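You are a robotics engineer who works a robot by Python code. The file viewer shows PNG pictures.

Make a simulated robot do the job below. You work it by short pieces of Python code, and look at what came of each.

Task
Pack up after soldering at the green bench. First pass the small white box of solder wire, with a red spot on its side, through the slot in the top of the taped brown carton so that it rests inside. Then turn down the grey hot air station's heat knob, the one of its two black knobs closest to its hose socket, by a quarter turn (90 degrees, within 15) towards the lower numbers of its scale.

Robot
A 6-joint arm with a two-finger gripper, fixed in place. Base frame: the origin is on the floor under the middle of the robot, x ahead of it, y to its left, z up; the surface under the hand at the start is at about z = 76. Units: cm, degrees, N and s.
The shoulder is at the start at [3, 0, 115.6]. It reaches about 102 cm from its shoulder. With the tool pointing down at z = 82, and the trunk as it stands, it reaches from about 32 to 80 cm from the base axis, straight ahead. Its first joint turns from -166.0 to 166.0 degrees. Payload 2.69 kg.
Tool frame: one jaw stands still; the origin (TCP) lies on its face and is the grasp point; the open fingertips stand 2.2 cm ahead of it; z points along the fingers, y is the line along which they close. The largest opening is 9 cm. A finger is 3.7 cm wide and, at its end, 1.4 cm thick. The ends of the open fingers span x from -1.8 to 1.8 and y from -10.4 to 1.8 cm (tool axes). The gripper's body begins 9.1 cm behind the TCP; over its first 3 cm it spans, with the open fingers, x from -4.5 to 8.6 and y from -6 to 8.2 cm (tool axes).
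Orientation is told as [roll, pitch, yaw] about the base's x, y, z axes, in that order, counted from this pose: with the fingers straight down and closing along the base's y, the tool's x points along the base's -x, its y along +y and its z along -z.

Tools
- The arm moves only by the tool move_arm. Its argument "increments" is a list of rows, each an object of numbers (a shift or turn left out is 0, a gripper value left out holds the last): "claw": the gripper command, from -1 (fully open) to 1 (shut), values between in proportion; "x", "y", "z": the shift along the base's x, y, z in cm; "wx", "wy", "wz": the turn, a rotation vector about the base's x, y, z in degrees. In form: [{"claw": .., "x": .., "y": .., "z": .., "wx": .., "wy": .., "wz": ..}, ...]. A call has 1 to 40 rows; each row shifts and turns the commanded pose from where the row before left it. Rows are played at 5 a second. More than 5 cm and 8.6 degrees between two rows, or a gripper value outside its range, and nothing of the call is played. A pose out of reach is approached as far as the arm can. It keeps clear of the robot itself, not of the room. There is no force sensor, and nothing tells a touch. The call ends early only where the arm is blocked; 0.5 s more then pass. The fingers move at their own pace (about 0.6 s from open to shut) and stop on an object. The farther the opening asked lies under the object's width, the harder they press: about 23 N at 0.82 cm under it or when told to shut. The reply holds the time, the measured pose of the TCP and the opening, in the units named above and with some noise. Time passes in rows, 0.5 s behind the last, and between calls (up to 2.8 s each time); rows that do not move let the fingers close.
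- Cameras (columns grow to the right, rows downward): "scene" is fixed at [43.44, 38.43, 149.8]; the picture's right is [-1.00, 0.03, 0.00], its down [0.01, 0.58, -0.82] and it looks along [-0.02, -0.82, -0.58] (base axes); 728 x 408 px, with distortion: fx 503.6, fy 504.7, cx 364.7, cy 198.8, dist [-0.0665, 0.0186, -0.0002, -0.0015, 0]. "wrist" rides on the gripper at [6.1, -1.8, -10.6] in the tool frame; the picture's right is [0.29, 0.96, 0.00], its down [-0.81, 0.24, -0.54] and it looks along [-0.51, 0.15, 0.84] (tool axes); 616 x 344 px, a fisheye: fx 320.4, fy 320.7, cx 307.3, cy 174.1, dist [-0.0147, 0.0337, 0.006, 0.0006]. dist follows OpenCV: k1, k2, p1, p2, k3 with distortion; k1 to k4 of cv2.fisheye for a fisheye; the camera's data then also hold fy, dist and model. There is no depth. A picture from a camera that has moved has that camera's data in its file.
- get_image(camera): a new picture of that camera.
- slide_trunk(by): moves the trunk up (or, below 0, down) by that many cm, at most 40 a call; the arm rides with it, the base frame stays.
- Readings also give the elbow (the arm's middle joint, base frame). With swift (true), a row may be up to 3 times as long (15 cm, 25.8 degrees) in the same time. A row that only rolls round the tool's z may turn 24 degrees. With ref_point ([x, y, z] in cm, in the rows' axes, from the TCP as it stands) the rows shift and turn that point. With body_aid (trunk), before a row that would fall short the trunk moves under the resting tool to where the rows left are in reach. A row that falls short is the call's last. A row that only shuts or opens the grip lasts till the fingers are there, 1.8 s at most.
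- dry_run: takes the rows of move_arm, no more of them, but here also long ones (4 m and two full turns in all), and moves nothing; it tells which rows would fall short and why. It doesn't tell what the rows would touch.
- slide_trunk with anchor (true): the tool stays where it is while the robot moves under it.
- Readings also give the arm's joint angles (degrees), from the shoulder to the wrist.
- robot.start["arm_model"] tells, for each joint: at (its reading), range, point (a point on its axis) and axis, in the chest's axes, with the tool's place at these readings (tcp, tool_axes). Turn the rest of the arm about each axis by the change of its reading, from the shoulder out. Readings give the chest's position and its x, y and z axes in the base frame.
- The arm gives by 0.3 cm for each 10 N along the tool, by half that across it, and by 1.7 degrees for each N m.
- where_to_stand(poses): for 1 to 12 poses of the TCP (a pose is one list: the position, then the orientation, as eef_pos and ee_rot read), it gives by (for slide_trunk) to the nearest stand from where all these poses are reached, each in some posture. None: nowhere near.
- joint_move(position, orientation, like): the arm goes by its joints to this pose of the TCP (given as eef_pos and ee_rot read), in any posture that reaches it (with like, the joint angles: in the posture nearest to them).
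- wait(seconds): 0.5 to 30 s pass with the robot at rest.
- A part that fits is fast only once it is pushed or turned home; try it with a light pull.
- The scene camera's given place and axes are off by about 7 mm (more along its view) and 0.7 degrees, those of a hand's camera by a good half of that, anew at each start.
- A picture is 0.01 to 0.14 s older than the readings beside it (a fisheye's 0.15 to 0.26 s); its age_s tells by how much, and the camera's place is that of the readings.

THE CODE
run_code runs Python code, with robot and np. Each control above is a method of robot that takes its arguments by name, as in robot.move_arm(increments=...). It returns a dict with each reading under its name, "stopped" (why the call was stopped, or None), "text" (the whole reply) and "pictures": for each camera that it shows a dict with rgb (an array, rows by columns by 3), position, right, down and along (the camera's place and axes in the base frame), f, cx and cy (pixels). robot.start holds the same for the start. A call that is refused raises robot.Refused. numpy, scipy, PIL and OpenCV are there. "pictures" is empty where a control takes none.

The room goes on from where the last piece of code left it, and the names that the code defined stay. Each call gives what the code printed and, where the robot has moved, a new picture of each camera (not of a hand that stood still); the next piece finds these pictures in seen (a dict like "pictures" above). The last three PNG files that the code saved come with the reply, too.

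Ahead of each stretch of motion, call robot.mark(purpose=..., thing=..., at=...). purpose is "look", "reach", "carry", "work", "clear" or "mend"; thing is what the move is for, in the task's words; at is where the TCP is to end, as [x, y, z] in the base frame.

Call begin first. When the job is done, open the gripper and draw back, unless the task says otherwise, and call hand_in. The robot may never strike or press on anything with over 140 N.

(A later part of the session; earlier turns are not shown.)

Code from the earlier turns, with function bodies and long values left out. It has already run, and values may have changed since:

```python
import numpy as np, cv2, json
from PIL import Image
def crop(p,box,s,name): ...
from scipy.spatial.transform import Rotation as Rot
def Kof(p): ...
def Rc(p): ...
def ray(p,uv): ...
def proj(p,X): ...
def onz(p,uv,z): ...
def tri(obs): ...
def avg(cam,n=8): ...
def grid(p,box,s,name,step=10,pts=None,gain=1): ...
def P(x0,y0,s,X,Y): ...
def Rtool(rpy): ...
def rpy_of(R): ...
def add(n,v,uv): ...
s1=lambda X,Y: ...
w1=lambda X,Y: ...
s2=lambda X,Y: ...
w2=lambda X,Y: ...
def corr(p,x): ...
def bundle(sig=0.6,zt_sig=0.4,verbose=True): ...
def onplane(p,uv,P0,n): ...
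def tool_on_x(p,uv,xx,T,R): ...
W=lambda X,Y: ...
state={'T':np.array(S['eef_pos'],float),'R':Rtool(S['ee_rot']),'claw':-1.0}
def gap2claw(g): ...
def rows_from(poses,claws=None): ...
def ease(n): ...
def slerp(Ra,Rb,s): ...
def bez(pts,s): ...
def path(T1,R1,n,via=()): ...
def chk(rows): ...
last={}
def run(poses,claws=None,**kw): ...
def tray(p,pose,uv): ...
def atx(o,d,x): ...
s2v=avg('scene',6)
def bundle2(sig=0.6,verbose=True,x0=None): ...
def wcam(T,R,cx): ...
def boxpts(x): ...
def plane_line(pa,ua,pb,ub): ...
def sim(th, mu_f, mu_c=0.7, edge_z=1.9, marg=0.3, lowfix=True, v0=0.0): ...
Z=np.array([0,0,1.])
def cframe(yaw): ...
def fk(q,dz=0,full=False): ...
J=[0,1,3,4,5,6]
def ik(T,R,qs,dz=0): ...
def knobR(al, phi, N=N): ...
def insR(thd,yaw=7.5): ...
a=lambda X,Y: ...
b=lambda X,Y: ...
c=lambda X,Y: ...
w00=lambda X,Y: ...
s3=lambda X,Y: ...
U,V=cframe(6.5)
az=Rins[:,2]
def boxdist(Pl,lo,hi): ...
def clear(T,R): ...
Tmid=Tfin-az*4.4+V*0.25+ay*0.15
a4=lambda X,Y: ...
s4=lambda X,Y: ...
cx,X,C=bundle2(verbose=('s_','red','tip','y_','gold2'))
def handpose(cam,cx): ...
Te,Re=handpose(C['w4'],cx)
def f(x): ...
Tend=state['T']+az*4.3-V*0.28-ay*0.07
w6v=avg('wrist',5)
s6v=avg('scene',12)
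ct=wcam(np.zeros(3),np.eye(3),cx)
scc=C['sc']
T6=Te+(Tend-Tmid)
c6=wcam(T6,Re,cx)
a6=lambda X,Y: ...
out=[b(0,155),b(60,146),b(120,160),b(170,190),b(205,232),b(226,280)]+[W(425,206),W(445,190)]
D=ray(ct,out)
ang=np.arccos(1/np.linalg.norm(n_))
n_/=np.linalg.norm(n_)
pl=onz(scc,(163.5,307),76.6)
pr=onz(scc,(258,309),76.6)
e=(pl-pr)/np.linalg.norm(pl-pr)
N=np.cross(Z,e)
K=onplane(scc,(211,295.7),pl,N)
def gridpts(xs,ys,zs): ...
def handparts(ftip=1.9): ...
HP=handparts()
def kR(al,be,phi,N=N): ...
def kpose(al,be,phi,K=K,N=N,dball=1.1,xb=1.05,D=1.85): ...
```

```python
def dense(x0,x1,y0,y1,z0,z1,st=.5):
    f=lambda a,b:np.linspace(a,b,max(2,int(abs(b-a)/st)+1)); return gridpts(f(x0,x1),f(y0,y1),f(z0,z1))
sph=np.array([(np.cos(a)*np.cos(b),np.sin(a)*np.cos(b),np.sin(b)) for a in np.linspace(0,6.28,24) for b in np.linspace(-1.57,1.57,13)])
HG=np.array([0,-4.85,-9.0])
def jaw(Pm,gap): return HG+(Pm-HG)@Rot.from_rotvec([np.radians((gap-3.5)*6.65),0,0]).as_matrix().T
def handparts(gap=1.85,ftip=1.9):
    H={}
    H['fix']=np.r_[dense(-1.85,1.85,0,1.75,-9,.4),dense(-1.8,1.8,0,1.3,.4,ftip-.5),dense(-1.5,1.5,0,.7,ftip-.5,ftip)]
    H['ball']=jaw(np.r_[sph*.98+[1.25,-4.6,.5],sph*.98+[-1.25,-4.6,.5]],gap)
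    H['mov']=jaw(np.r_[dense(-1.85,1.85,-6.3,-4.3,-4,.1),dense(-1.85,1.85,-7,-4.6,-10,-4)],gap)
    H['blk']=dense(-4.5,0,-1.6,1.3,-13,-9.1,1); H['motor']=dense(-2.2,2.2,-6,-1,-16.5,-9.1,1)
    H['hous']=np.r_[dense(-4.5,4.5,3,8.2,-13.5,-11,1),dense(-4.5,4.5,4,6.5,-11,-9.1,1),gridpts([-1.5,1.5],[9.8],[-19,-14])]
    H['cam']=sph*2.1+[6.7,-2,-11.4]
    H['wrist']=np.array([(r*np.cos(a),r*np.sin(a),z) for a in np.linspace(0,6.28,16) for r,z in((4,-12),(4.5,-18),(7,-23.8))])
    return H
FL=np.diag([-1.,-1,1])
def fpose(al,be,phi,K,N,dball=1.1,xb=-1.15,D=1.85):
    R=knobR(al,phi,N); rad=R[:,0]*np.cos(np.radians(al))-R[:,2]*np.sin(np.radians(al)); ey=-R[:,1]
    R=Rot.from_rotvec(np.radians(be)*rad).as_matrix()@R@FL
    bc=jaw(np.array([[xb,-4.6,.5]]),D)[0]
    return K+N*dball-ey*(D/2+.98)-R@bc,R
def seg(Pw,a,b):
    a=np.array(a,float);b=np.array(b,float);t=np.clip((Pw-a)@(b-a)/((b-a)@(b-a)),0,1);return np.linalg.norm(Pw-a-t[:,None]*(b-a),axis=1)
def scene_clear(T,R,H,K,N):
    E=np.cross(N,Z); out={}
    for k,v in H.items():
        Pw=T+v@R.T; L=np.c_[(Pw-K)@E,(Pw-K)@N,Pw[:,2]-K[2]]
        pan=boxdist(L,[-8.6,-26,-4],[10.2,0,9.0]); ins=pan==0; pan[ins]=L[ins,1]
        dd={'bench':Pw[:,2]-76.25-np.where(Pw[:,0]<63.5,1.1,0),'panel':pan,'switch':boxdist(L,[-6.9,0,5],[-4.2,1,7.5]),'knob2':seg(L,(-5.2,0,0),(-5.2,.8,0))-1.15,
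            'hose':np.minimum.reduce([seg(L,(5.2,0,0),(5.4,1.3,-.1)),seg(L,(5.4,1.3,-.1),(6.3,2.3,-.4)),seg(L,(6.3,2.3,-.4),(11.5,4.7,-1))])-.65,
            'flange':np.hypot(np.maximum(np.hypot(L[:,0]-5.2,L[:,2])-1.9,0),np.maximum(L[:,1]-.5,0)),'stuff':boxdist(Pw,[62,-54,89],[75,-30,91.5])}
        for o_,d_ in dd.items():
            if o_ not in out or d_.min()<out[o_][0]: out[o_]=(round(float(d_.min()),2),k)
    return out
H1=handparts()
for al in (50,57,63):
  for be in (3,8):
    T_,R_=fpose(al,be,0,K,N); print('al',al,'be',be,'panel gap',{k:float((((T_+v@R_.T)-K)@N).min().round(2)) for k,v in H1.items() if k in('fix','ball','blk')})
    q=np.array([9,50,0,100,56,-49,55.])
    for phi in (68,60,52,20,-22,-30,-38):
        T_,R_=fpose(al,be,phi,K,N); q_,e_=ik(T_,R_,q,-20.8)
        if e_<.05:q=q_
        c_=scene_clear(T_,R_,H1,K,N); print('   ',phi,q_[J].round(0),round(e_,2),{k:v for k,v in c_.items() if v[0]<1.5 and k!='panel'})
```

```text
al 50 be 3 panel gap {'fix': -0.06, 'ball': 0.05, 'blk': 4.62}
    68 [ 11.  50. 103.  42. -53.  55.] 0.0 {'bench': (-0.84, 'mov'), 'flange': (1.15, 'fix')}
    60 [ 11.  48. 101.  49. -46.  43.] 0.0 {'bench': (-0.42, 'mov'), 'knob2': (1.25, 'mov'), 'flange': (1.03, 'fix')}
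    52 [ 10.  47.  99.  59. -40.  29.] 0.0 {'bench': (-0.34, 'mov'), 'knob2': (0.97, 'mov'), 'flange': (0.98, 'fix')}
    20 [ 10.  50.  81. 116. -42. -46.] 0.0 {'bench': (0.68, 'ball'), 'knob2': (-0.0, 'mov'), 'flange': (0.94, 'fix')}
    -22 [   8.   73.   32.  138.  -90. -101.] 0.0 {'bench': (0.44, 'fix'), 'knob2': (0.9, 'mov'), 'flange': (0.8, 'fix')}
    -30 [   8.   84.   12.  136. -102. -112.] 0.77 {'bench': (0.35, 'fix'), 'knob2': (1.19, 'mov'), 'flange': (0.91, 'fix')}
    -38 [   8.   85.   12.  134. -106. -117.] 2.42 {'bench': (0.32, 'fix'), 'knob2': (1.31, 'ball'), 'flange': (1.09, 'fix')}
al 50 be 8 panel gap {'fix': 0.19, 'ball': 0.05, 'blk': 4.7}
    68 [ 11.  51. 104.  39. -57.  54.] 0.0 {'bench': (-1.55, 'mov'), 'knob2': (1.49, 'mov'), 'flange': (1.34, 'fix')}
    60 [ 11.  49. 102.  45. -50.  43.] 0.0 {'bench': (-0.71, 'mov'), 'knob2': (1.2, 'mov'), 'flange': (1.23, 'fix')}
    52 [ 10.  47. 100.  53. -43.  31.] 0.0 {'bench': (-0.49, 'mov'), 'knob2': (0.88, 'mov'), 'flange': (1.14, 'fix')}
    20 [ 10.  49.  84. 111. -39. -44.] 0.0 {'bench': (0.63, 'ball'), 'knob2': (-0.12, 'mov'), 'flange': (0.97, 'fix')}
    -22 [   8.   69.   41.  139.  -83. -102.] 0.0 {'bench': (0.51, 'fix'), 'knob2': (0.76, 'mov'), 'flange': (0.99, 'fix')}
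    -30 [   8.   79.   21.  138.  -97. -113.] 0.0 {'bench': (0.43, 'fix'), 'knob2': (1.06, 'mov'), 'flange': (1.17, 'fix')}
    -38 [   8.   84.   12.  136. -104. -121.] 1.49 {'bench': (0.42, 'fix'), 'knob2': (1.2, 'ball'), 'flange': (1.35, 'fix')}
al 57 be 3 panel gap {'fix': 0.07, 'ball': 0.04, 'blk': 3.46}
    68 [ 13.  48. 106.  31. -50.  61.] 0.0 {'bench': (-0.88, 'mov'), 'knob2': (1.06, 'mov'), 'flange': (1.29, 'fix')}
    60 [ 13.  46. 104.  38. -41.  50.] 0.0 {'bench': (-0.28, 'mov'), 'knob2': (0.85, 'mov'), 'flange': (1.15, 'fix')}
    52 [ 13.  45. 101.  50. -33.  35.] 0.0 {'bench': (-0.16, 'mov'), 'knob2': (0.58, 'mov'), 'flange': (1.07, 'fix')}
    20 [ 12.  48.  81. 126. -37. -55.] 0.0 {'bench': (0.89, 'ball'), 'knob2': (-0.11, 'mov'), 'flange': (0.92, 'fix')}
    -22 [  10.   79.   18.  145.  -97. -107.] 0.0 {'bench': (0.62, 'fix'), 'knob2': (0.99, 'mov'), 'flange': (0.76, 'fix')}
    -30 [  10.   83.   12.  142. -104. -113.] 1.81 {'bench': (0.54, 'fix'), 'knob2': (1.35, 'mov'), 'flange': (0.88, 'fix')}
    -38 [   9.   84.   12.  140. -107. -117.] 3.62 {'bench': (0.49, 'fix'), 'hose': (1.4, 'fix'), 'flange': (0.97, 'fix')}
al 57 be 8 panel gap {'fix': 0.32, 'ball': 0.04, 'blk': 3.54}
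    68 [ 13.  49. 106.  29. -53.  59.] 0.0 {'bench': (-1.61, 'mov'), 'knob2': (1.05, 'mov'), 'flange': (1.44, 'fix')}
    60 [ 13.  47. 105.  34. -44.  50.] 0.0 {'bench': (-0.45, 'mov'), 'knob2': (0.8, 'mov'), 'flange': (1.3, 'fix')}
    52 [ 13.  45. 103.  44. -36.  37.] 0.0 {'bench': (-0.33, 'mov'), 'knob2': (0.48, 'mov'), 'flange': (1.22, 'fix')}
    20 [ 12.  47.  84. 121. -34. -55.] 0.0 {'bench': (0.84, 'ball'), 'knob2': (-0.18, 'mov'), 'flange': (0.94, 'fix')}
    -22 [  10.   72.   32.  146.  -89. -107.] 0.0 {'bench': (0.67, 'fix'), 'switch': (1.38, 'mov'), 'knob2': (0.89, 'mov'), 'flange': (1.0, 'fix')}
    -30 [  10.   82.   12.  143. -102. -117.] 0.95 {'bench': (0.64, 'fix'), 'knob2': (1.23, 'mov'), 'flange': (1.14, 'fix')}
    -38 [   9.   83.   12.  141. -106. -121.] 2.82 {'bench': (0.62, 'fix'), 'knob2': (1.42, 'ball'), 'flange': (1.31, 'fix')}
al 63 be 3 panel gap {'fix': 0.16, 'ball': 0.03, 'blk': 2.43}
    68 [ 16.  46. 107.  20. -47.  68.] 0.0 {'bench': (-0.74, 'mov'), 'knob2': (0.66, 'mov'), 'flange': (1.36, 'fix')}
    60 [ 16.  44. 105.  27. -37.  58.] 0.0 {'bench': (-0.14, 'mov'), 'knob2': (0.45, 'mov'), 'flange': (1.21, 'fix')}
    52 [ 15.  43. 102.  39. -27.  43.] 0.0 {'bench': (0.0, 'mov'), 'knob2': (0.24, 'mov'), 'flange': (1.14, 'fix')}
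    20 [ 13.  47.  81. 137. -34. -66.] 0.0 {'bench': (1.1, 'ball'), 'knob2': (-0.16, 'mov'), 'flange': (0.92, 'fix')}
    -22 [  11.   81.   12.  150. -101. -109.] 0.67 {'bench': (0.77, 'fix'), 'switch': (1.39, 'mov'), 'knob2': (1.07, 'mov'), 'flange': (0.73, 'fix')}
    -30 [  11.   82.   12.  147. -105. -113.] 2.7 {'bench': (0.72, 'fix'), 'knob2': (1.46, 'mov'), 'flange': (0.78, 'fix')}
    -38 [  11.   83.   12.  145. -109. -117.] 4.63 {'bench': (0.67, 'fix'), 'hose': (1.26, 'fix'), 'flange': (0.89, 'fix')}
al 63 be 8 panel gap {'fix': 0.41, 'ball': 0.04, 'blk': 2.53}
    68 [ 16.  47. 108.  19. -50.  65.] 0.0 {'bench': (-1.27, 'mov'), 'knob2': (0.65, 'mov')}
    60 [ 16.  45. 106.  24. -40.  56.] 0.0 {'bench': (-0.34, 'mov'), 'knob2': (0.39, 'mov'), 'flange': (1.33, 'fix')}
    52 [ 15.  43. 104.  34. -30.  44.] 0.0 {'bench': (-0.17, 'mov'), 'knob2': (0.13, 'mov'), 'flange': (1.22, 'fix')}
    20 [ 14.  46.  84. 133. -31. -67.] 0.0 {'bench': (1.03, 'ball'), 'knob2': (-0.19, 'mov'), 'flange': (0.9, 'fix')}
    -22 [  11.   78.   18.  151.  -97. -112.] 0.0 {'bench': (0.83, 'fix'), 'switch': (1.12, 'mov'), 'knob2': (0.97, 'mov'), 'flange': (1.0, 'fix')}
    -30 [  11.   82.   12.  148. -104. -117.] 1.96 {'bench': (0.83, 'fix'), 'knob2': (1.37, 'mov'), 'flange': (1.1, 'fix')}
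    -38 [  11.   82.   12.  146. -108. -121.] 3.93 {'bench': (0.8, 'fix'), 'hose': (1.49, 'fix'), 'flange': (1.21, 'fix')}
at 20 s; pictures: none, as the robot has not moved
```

```python
def rounded(x1,y0,y1,z0,z1,r=.5):
    Pm=dense(-x1,x1,y0,y1,z0,z1,.35); c=np.c_[np.clip(Pm[:,0],-x1+r,x1-r),np.clip(Pm[:,1],y0+r,y1-r)]
    d=Pm[:,:2]-c; n=np.linalg.norm(d,axis=1); k=n>r; Pm[k,:2]=c[k]+d[k]*(r/n[k])[:,None]; return Pm[n>r*.6]
def handparts(gap=1.85,ftip=1.8):
    H={}
    H['fix']=np.r_[rounded(1.85,0,1.75,-9,.5,.4),rounded(1.8,0,1.4,.5,ftip-.5,.3),dense(-1.55,1.55,0,.8,ftip-.2,ftip)]
    H['ball']=jaw(np.r_[sph*.98+[1.2,-4.6,.5],sph*.98+[-1.2,-4.6,.5]],gap)
    H['mov']=jaw(np.r_[rounded(1.85,-6.3,-4.3,-4,-.1,.6),rounded(1.85,-6.6,-4.6,-10,-4,.6)],gap)
    H['blk']=dense(-4.5,0,-1.6,1.3,-13,-9.1,1.5); H['motor']=dense(-2.2,2.2,-6,-1,-16.5,-9.1,2)
    H['hous']=np.r_[rounded(4.5,3,8.2,-13.5,-11.2,1.2)[::3],rounded(4.5,4,6.5,-11.2,-9.3,1)[::3],gridpts([-1.5,1.5],[9.8],[-19,-15])]
    H['cam']=sph*2.1+[6.7,-2,-11.4]
    H['wrist']=np.array([(r*np.cos(a),r*np.sin(a),z) for a in np.linspace(0,6.28,16) for r,z in((4,-12),(4.5,-18),(7,-23.8))])
    return H
def upose(al,be,phi,K,N,dball=1.1,xb=1.1,D=1.85):
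    R=kR(al,be,phi,N); ey=knobR(al,phi,N)[:,1]; bc=jaw(np.array([[xb,-4.6,.5]]),D)[0]
    return K+N*dball-ey*(D/2+.98)-R@bc,R
H1=handparts()
for al,be in [(20,12),(20,20),(30,10),(30,18),(40,8),(40,16),(50,4),(50,14),(60,3),(60,12)]:
    T_,R_=upose(al,be,0,K,N); print('al',al,'be',be,'panel gap',{k:float((((T_+v@R_.T)-K)@N).min().round(2)) for k,v in H1.items() if k in('fix','ball','cam')})
    q=np.array([3,56,0,87,-99,66,20.])
    for phi in (80,70,60,50,40,20,0,-10,-20,-30):
        T_,R_=upose(al,be,phi,K,N); q_,e_=ik(T_,R_,q,-20.8)
        if e_<.05:q=q_
        c_=scene_clear(T_,R_,H1,K,N); print('   ',phi,'J4',round(q_[3]),round(e_,1),' '.join(f'{k}:{v[0]}{v[1]}' for k,v in c_.items() if v[0]<.8 and k!='panel'))
```

```text
al 20 be 12 panel gap {'fix': 0.13, 'ball': 0.09, 'cam': 8.04}
    80 J4 81 0.0 bench:-2.87hous
    70 J4 79 0.0 bench:-2.23hous flange:0.64ball
    60 J4 76 0.0 bench:-1.88hous flange:0.48ball
    50 J4 73 0.0 bench:-1.35hous flange:0.43ball
    40 J4 69 0.0 bench:-0.69hous hose:0.63mov flange:0.44ball
    20 J4 59 0.0 bench:0.25fix hose:0.6mov flange:0.57mov
    0 J4 48 0.0 bench:0.65ball flange:0.35mov
    -10 J4 41 0.0 bench:0.32ball hose:0.73mov flange:0.35mov
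    -20 J4 34 0.0 bench:0.07ball flange:0.35mov
    -30 J4 25 0.0 bench:-0.25mov flange:0.46mov
al 20 be 20 panel gap {'fix': 0.57, 'ball': 0.1, 'cam': 7.79}
    80 J4 81 0.0 bench:-0.38hous
    70 J4 77 0.0 bench:-0.27hous flange:0.61ball
    60 J4 72 0.0 bench:-0.07hous flange:0.45ball
    50 J4 67 0.0 bench:0.25hous flange:0.4ball
    40 J4 61 0.0 bench:0.24fix hose:0.49mov flange:0.4ball
    20 J4 47 0.0 bench:0.31fix hose:0.38mov flange:0.34mov
    0 J4 27 0.0 bench:0.65ball hose:0.59mov flange:0.13mov
    -10 J4 12 0.4 bench:0.3ball hose:0.5mov flange:0.13mov
    -20 J4 12 1.3 bench:0.04ball hose:0.55mov flange:0.13mov
    -30 J4 12 2.0 bench:-0.42wrist flange:0.35mov
al 30 be 10 panel gap {'fix': 0.07, 'ball': 0.08, 'cam': 6.34}
    80 J4 90 0.0 bench:-4.04hous
    70 J4 89 0.0 bench:-2.32hous
    60 J4 86 0.0 bench:-1.24hous
    50 J4 83 0.0 bench:-0.35hous
    40 J4 79 0.0 bench:0.21fix
    20 J4 68 0.0 bench:0.32fix hose:0.76mov flange:0.62mov
    0 J4 54 0.0 bench:0.73fix flange:0.29mov
    -10 J4 45 0.0 bench:0.49ball hose:0.76mov flange:0.29mov
    -20 J4 34 0.0 bench:0.22ball hose:0.71mov flange:0.29mov
    -30 J4 12 0.1 bench:-0.05mov flange:0.42mov
al 30 be 18 panel gap {'fix': 0.5, 'ball': 0.08, 'cam': 6.21}
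    80 J4 90 0.0 bench:-1.52hous
    70 J4 87 0.0 bench:-0.26hous
    60 J4 83 0.0 bench:0.53hous
    50 J4 78 0.0 bench:0.48fix flange:0.76ball
    40 J4 72 0.0 bench:0.35fix flange:0.74ball
    20 J4 58 0.0 bench:0.39fix hose:0.51mov flange:0.45mov
    0 J4 39 0.0 bench:0.73fix hose:0.65mov flange:0.08mov
    -10 J4 23 0.0 bench:0.47ball hose:0.51mov flange:0.08mov
    -20 J4 12 1.1 bench:0.16ball hose:0.42mov flange:0.08mov
    -30 J4 12 2.3 bench:-0.14mov hose:0.46mov flange:0.34mov
al 40 be 8 panel gap {'fix': 0.05, 'ball': 0.06, 'cam': 4.41}
    80 J4 98 0.0 bench:-4.53hous
    70 J4 97 0.0 bench:-2.82hous
    60 J4 94 0.0 bench:-0.94hous
    50 J4 91 0.0 bench:0.43fix
    40 J4 86 0.0 bench:0.34fix
    20 J4 74 0.0 bench:0.42fix flange:0.67mov
    0 J4 58 0.0 bench:0.78fix flange:0.24mov
    -10 J4 47 0.0 bench:0.71ball hose:0.77mov flange:0.21mov
    -20 J4 33 0.0 bench:0.44ball hose:0.61mov flange:0.21mov
    -30 J4 12 0.6 bench:0.22mov hose:0.65mov flange:0.38mov
al 40 be 16 panel gap {'fix': 0.47, 'ball': 0.06, 'cam': 4.37}
    80 J4 98 0.0 bench:-2.5hous
    70 J4 95 0.0 bench:-0.76hous
    60 J4 92 0.0 
    50 J4 87 0.0 bench:0.63fix
    40 J4 81 0.0 bench:0.5fix
    20 J4 67 0.0 bench:0.48fix hose:0.72mov flange:0.5mov
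    0 J4 47 0.0 bench:0.78fix hose:0.75mov flange:0.02mov
    -10 J4 31 0.0 bench:0.67ball hose:0.57mov flange:0.02mov
    -20 J4 12 0.9 bench:0.36ball hose:0.34mov flange:0.02mov
    -30 J4 12 2.6 bench:0.11mov hose:0.18mov flange:0.27mov
al 50 be 4 panel gap {'fix': -0.02, 'ball': 0.05, 'cam': 2.28}
    80 J4 104 0.0 bench:-5.26hous
    70 J4 103 0.0 bench:-3.12hous
    60 J4 101 0.0 bench:-1.58hous
    50 J4 98 0.0 bench:0.05hous
    40 J4 93 0.0 bench:0.46fix
    20 J4 80 0.0 bench:0.54fix flange:0.73ball
    0 J4 62 0.0 flange:0.24mov
    -10 J4 51 0.0 flange:0.17mov
    -20 J4 35 0.0 bench:0.73ball hose:0.6mov flange:0.18mov
    -30 J4 12 1.0 bench:0.52ball hose:0.48mov flange:0.39mov
al 50 be 14 panel gap {'fix': 0.49, 'ball': 0.05, 'cam': 2.33}
    80 J4 104 0.0 bench:-3.13hous
    70 J4 102 0.0 bench:-0.94hous
    60 J4 99 0.0 bench:0.6hous
    50 J4 94 0.0 
    40 J4 88 0.0 bench:0.7fix
    20 J4 73 0.0 bench:0.64fix flange:0.54mov
    0 J4 51 0.0 flange:0.0mov
    -10 J4 35 0.0 hose:0.63mov flange:0.0mov
    -20 J4 12 0.9 bench:0.63ball hose:0.33mov flange:0.0mov
    -30 J4 12 3.0 bench:0.36ball hose:0.1mov flange:0.19mov
al 60 be 3 panel gap {'fix': 0.1, 'ball': 0.04, 'cam': 0.03}
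    80 J4 108 0.0 bench:-5.24hous
    70 J4 107 0.0 bench:-2.78hous
    60 J4 105 0.0 bench:-0.89hous
    50 J4 101 0.0 bench:0.71fix
    40 J4 96 0.0 bench:0.68fix
    20 J4 82 0.0 bench:0.75fix flange:0.71mov
    0 J4 62 0.0 flange:0.17mov
    -10 J4 48 0.0 flange:0.08mov
    -20 J4 26 0.0 hose:0.52mov flange:0.11mov
    -30 J4 12 2.0 hose:0.24mov flange:0.27mov
al 60 be 12 panel gap {'fix': 0.56, 'ball': 0.04, 'cam': 0.13}
    80 J4 108 0.0 bench:-3.74hous
    70 J4 106 0.0 bench:-1.12hous
    60 J4 103 0.0 bench:0.64hous
    50 J4 99 0.0 
    40 J4 93 0.0 
    20 J4 77 0.0 flange:0.57mov
    0 J4 54 0.0 flange:0.0mov
    -10 J4 37 0.0 hose:0.68mov flange:0.0mov
    -20 J4 12 1.0 hose:0.33mov flange:0.02mov
    -30 J4 12 3.4 bench:0.66ball hose:-0.08mov flange:0.14mov
at 20 s; pictures: none, as the robot has not moved
```

```python
Rp=kR(36,12,45,N); Tp=K+N*0.7-Rp@np.array([1.9,-1.2,6.3]); print(Tp,rpy_of(Rp))
H3=handparts(3.0); print(scene_clear(Tp,Rp,H3,K,N))
cp=wcam(Tp,Rp,cx); print(cp['position'],proj(cp,[K,K+N*1.4,K+2.2*Z,K-2.2*Z]))
T0=state['T'].copy(); R_0=state['R'].copy()
n=24; ss=ease(n); sr=np.r_[0,0,0,0,ease(n-4)]
ps=[(bez([T0,T0-az*13,(50,-32,102),(62,-15,95),Tp],s),slerp(R_0,Rp,q)) for s,q in zip(ss,sr)]
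q=np.array(last['joint angles'])
for i,(T_,R_) in enumerate(ps):
    q,e_=ik(T_,R_,q,-20.8); Hh=handparts(5.5 if i<8 else 4); Pw=np.concatenate([T_+v@R_.T for v in Hh.values()])
    c_=scene_clear(T_,R_,Hh,K,N); k=min(c_,key=lambda k:c_[k][0])
    print(i,T_,q[J].round(0),'carton',boxdist(Pw,[41.7,-53,78],[60,-42,89.2]).min().round(1),'can',(seg(Pw,(65.3,-50,89),(65.3,-49.5,106))-3.4).min().round(1),'cup',(seg(Pw,(35,-46,88),(31,-46,95))-1.5).min().round(1),'ymin',Pw[:,1].min().round(1),k,c_[k])
cl=[None]*8+list(np.linspace(gap2claw(5.5),gap2claw(2.8),10))+[None]*6
rows=rows_from(ps,cl); print(chk(rows)); print(robot.dry_run(increments=rows)['text'])
```

```text
[ 70.76 -21.44  81.65] [-52.3   29.05  38.22]
{'bench': (2.97, 'fix'), 'panel': (4.15, 'ball'), 'switch': (5.44, 'ball'), 'knob2': (3.82, 'fix'), 'hose': (5.41, 'ball'), 'flange': (5.57, 'ball'), 'stuff': (6.82, 'ball')}
[ 65.14 -16.8   91.4 ] [[293.46  60.73]
 [293.76  81.14]
 [269.11  37.96]
 [313.93  80.43]]
0 [ 50.08 -45.49  88.83] [  51.   30.   94.   32.   39. -157.] carton 0.0 can 5.2 cup 2.7 ymin -53.8 stuff (4.72, 'ball')
1 [ 49.79 -45.44  89.4 ] [  51.   30.   94.   31.   40. -156.] carton 0.0 can 5.5 cup 2.9 ymin -53.8 stuff (5.06, 'ball')
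2 [ 49.36 -45.3   90.3 ] [  51.   29.   95.   31.   40. -156.] carton 0.0 can 6.0 cup 3.3 ymin -53.7 stuff (5.66, 'ball')
3 [ 48.87 -45.01  91.46] [  52.   27.   95.   30.   41. -155.] carton 0.3 can 6.5 cup 4.1 ymin -53.4 stuff (6.5, 'ball')
4 [ 48.41 -44.49  92.77] [  52.   25.   96.   30.   42. -154.] carton 1.6 can 7.1 cup 4.5 ymin -52.8 stuff (7.49, 'ball')
5 [ 48.09 -43.66  94.14] [  51.   23.   97.   29.   42. -153.] carton 2.9 can 7.7 cup 5.2 ymin -51.8 stuff (8.51, 'ball')
6 [ 48.   -42.46  95.44] [  50.   21.   99.   27.   40. -150.] carton 4.3 can 8.2 cup 6.4 ymin -50.2 stuff (9.41, 'ball')
7 [ 48.22 -40.85  96.57] [  48.   18.  102.   25.   38. -146.] carton 5.5 can 8.8 cup 8.1 ymin -48.2 stuff (10.06, 'ball')
8 [ 48.8  -38.84  97.43] [  45.   15.  104.   21.   34. -139.] carton 6.6 can 10.6 cup 10.2 ymin -45.7 stuff (10.51, 'ball')
9 [ 49.78 -36.49  97.93] [  41.   13.  107.   15.   30. -130.] carton 7.9 can 11.4 cup 12.7 ymin -42.7 stuff (10.21, 'ball')
10 [ 51.14 -33.88  98.02] [  36.   11.  110.    5.   26. -116.] carton 9.5 can 12.5 cup 15.7 ymin -39.3 stuff (9.48, 'ball')
11 [ 52.84 -31.14  97.67] [ 30.  11. 112. -10.  23. -96.] carton 11.3 can 14.0 cup 18.9 ymin -35.8 stuff (8.35, 'ball')
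12 [ 54.8  -28.45  96.9 ] [ 24.  12. 113. -30.  22. -71.] carton 13.1 can 15.7 cup 22.4 ymin -32.2 stuff (7.06, 'ball')
13 [ 56.94 -25.96  95.73] [ 19.  14. 113. -48.  25. -48.] carton 14.9 can 17.5 cup 26.0 ymin -29.3 stuff (6.05, 'fix')
14 [ 59.16 -23.82  94.22] [ 13.  18. 111. -60.  29. -32.] carton 16.5 can 19.3 cup 29.1 ymin -27.2 stuff (5.22, 'fix')
15 [ 61.36 -22.14  92.47] [  9.  22. 109. -67.  34. -20.] carton 17.8 can 20.9 cup 31.7 ymin -25.5 panel (5.01, 'fix')
16 [ 63.44 -20.99  90.57] [  6.  27. 106. -72.  39. -12.] carton 19.0 can 22.1 cup 33.9 ymin -24.4 panel (4.91, 'fix')
17 [ 65.33 -20.35  88.62] [  4.  32. 103. -74.  43.  -7.] carton 20.0 can 23.0 cup 35.4 ymin -23.7 switch (4.57, 'fix')
18 [ 66.97 -20.16  86.75] [  3.  36.  99. -76.  47.  -4.] carton 20.6 can 23.5 cup 36.5 ymin -23.5 switch (4.79, 'fix')
19 [ 68.34 -20.31  85.05] [  2.  40.  95. -77.  49.  -1.] carton 20.9 can 23.6 cup 37.4 ymin -23.6 switch (4.72, 'fix')
20 [ 69.4  -20.66  83.63] [  2.  44.  92. -78.  52.   0.] carton 21.0 can 23.6 cup 37.9 ymin -24.0 knob2 (4.54, 'fix')
21 [ 70.16 -21.04  82.55] [  2.  46.  90. -78.  53.   1.] carton 20.9 can 23.5 cup 38.3 ymin -24.3 bench (3.87, 'fix')
22 [ 70.61 -21.33  81.88] [  2.  48.  88. -78.  54.   2.] carton 20.8 can 23.4 cup 38.5 ymin -24.6 bench (3.2, 'fix')
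23 [ 70.76 -21.44  81.65] [  2.  48.  88. -79.  54.   2.] carton 20.8 can 23.4 cup 38.5 ymin -24.7 bench (2.97, 'fix')
(np.float64(3.487217915267759), np.float64(4.180408838174931))
every row is in reach
at 20 s; pictures: scene, wrist
```

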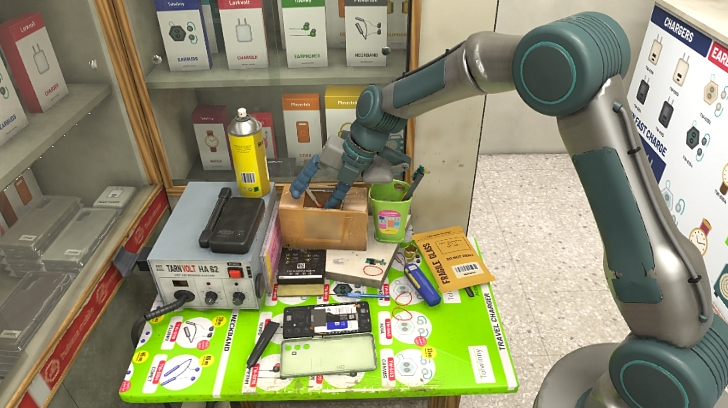

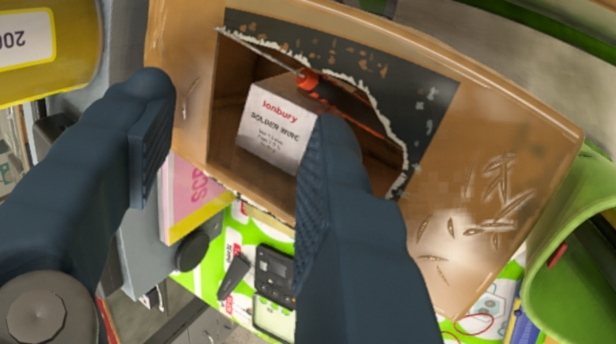

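```python
Tb=T0-az*5.5+V*0.2
robot.mark(purpose='clear',thing='small white box of solder wire',at=Tb.tolist())
r=run(path(Tb,R_0,4,via=[T0-az*2.5+V*0.25]))
n=18; ss=ease(n)
ps=[(bez([Tb,Tb+[0,4,5],(53,-27,100),(63,-16,93),Tp],s),slerp(R_0,Rp,s)) for s in ss]
worst=9
for T_,R_ in ps:
    Hh=handparts(5.5); Pw=np.concatenate([T_+v@R_.T for v in Hh.values()]); c_=scene_clear(T_,R_,Hh,K,N)
    worst=min(worst,min(v[0] for v in c_.values()),boxdist(Pw,[41.7,-53,78],[60,-42,89.2]).min(),(seg(Pw,(65.3,-50,89),(65.3,-49.5,106))-3.4).min())
cl=[None]*2+list(np.linspace(gap2claw(5.2),gap2claw(2.8),7))+[None]*9
rows=rows_from(ps,cl); d=robot.dry_run(increments=rows); print(worst,chk(rows),d['text'])
if worst>1.5 and 'every row' in d['text']:
    robot.mark(purpose='reach',thing="hot air station's heat knob",at=Tp.tolist())
    r=run(ps,cl)
    _=avg('wrist',4); w7v=avg('wrist',8); s7v=avg('scene',8); pose7=(np.array(r['eef_pos']),Rtool(r['ee_rot']))
    grid(w7v,(220,0,370,140),8,'a.png',gain=1.2,step=10)
    Image.fromarray(cv2.resize(w7v['rgb'],None,fx=2.4,fy=2.4,interpolation=cv2.INTER_CUBIC)).save('b.png')
    grid(s7v,(130,210,380,380),5,'c.png',step=20,gain=1.1)
```

```text
time_s: 21.5
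eef_pos: [47.53, -45.54, 93.61]
ee_rot: [-28.1, -0.2, 83.4]
finger_gap: 5.5
joint angles: [52.9, 24.9, 0.0, 94.8, 29.4, 44.0, -154.8]
elbow: [15.55, -16.54, 129.82]
joints allow a turn about the tool's z of: [320.0, -10.0]
trunk travel left (down, up): [-1.5, 52.5]
chest position: [0.19, -0.09, 94.79]
chest axes: [[1.0, 0.0, -0.002], [0.0, 1.0, 0.0021], [0.002, -0.0021, 1.0]]
stopped None cmd [ 47.59 -45.42  93.49] [-28.   -0.   83.7]
2.4728301064486544 (np.float64(4.140852200335122), np.float64(4.640412050280086)) every row is in reach
time_s: 25.5
eef_pos: [70.79, -21.28, 81.53]
ee_rot: [-52.1, 29.0, 37.8]
finger_gap: 2.79
joint angles: [2.0, 47.9, 0.0, 88.4, -78.0, 54.6, 2.0]
elbow: [35.67, -1.01, 119.04]
joints allow a turn about the tool's z of: [170.0, -170.0]
trunk travel left (down, up): [-1.5, 52.5]
chest position: [0.38, -0.05, 94.72]
chest axes: [[1.0, 0.0, -0.0039], [0.0, 1.0, 0.0003], [0.0039, -0.0003, 1.0]]
stopped None cmd [ 70.76 -21.44  81.65] [-52.3   29.05  38.22]
at 26 s; pictures: scene, wrist, a.png, b.png, c.png
```

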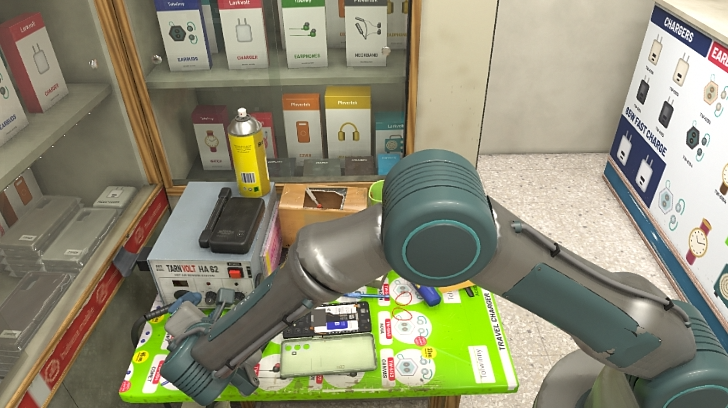

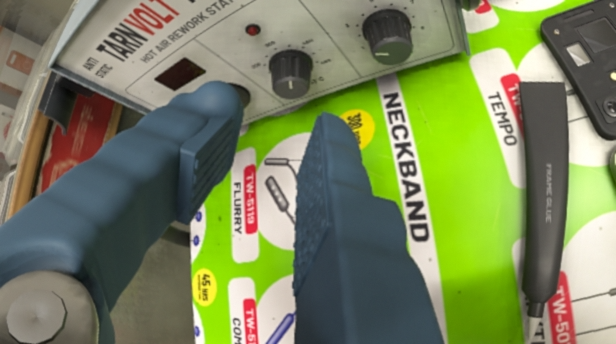

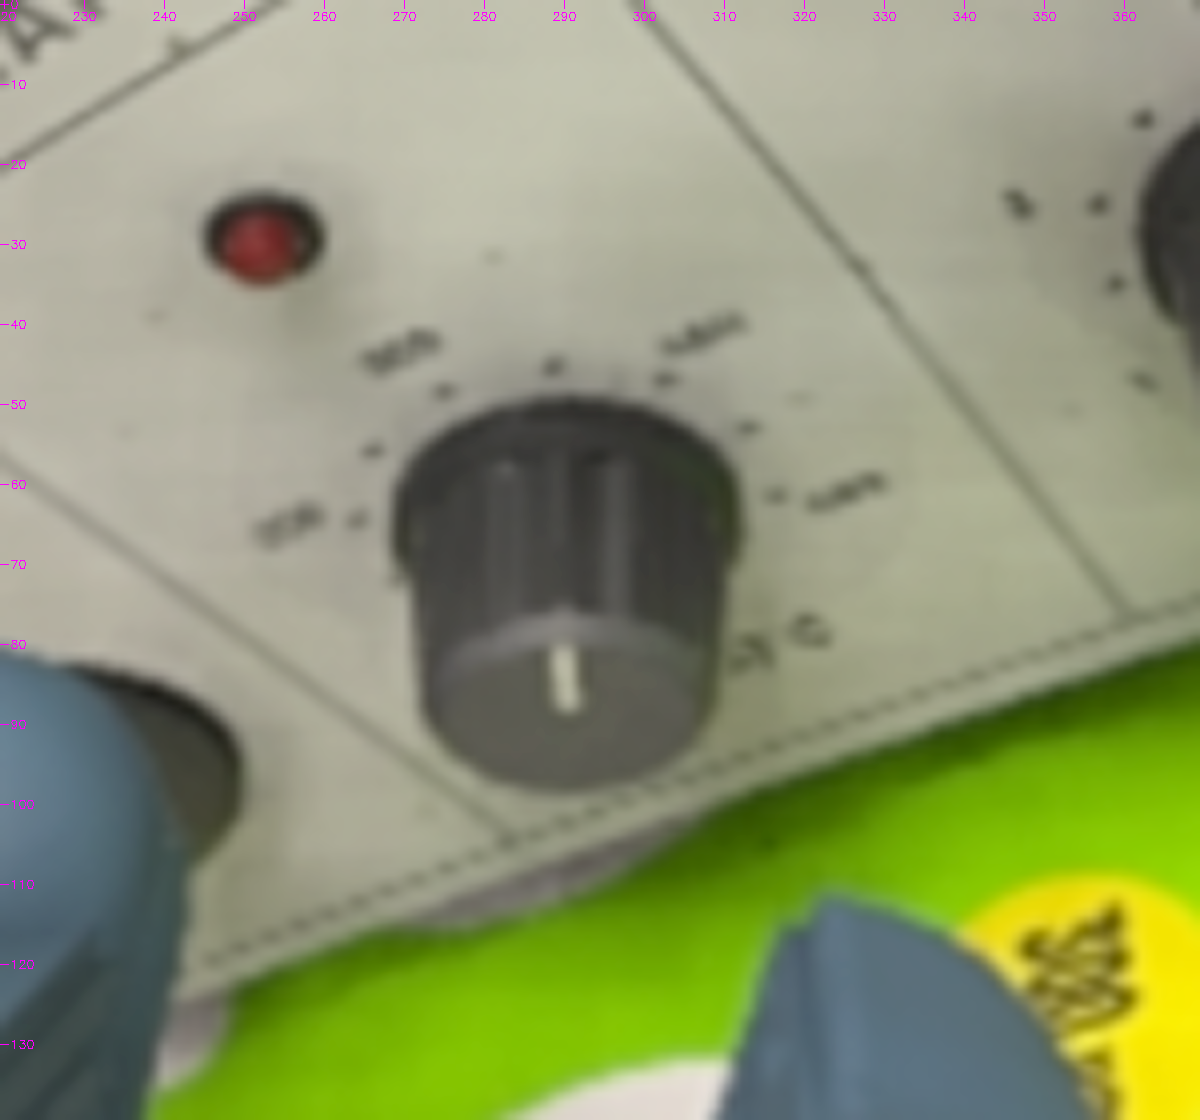

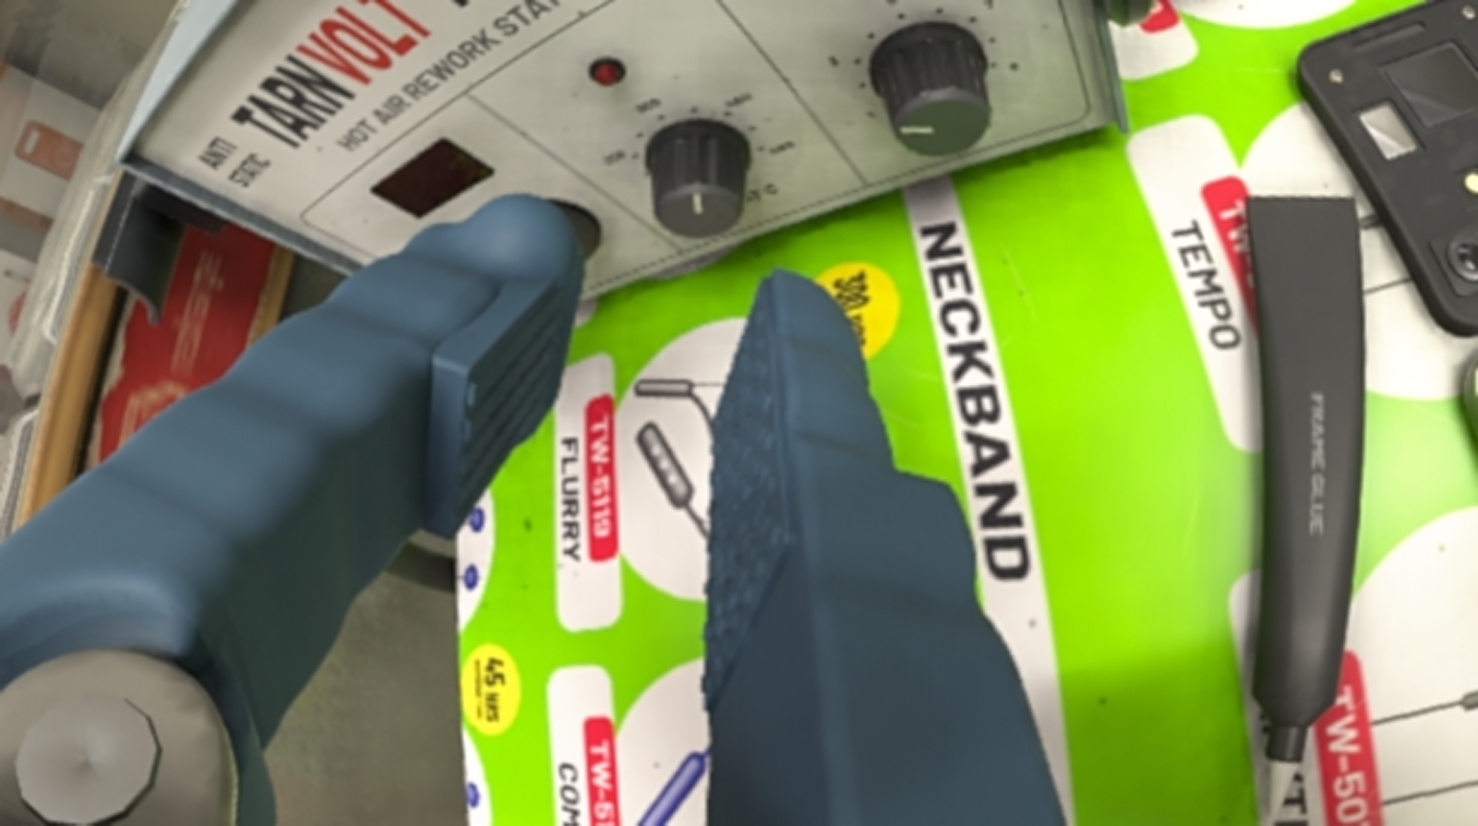

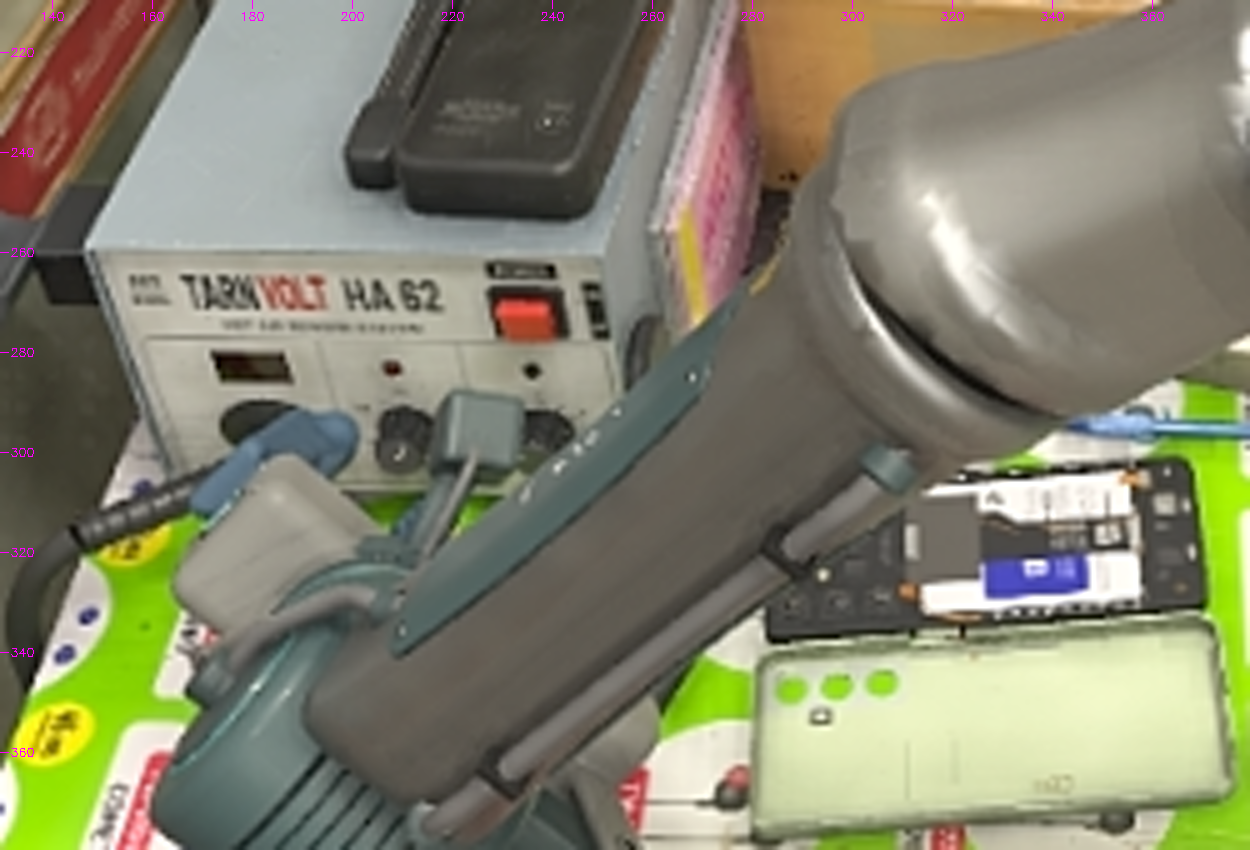

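```python
grid(w7v,(40,0,260,130),6,'a.png',gain=1.2,step=10)
grid(w7v,(330,0,560,130),6,'b.png',gain=1.2,step=10)
grid(s6v,(142,252,266,326),11,'c.png',step=10,gain=1.2)
```

```text
at 26 s; pictures: a.png, b.png, c.png
```

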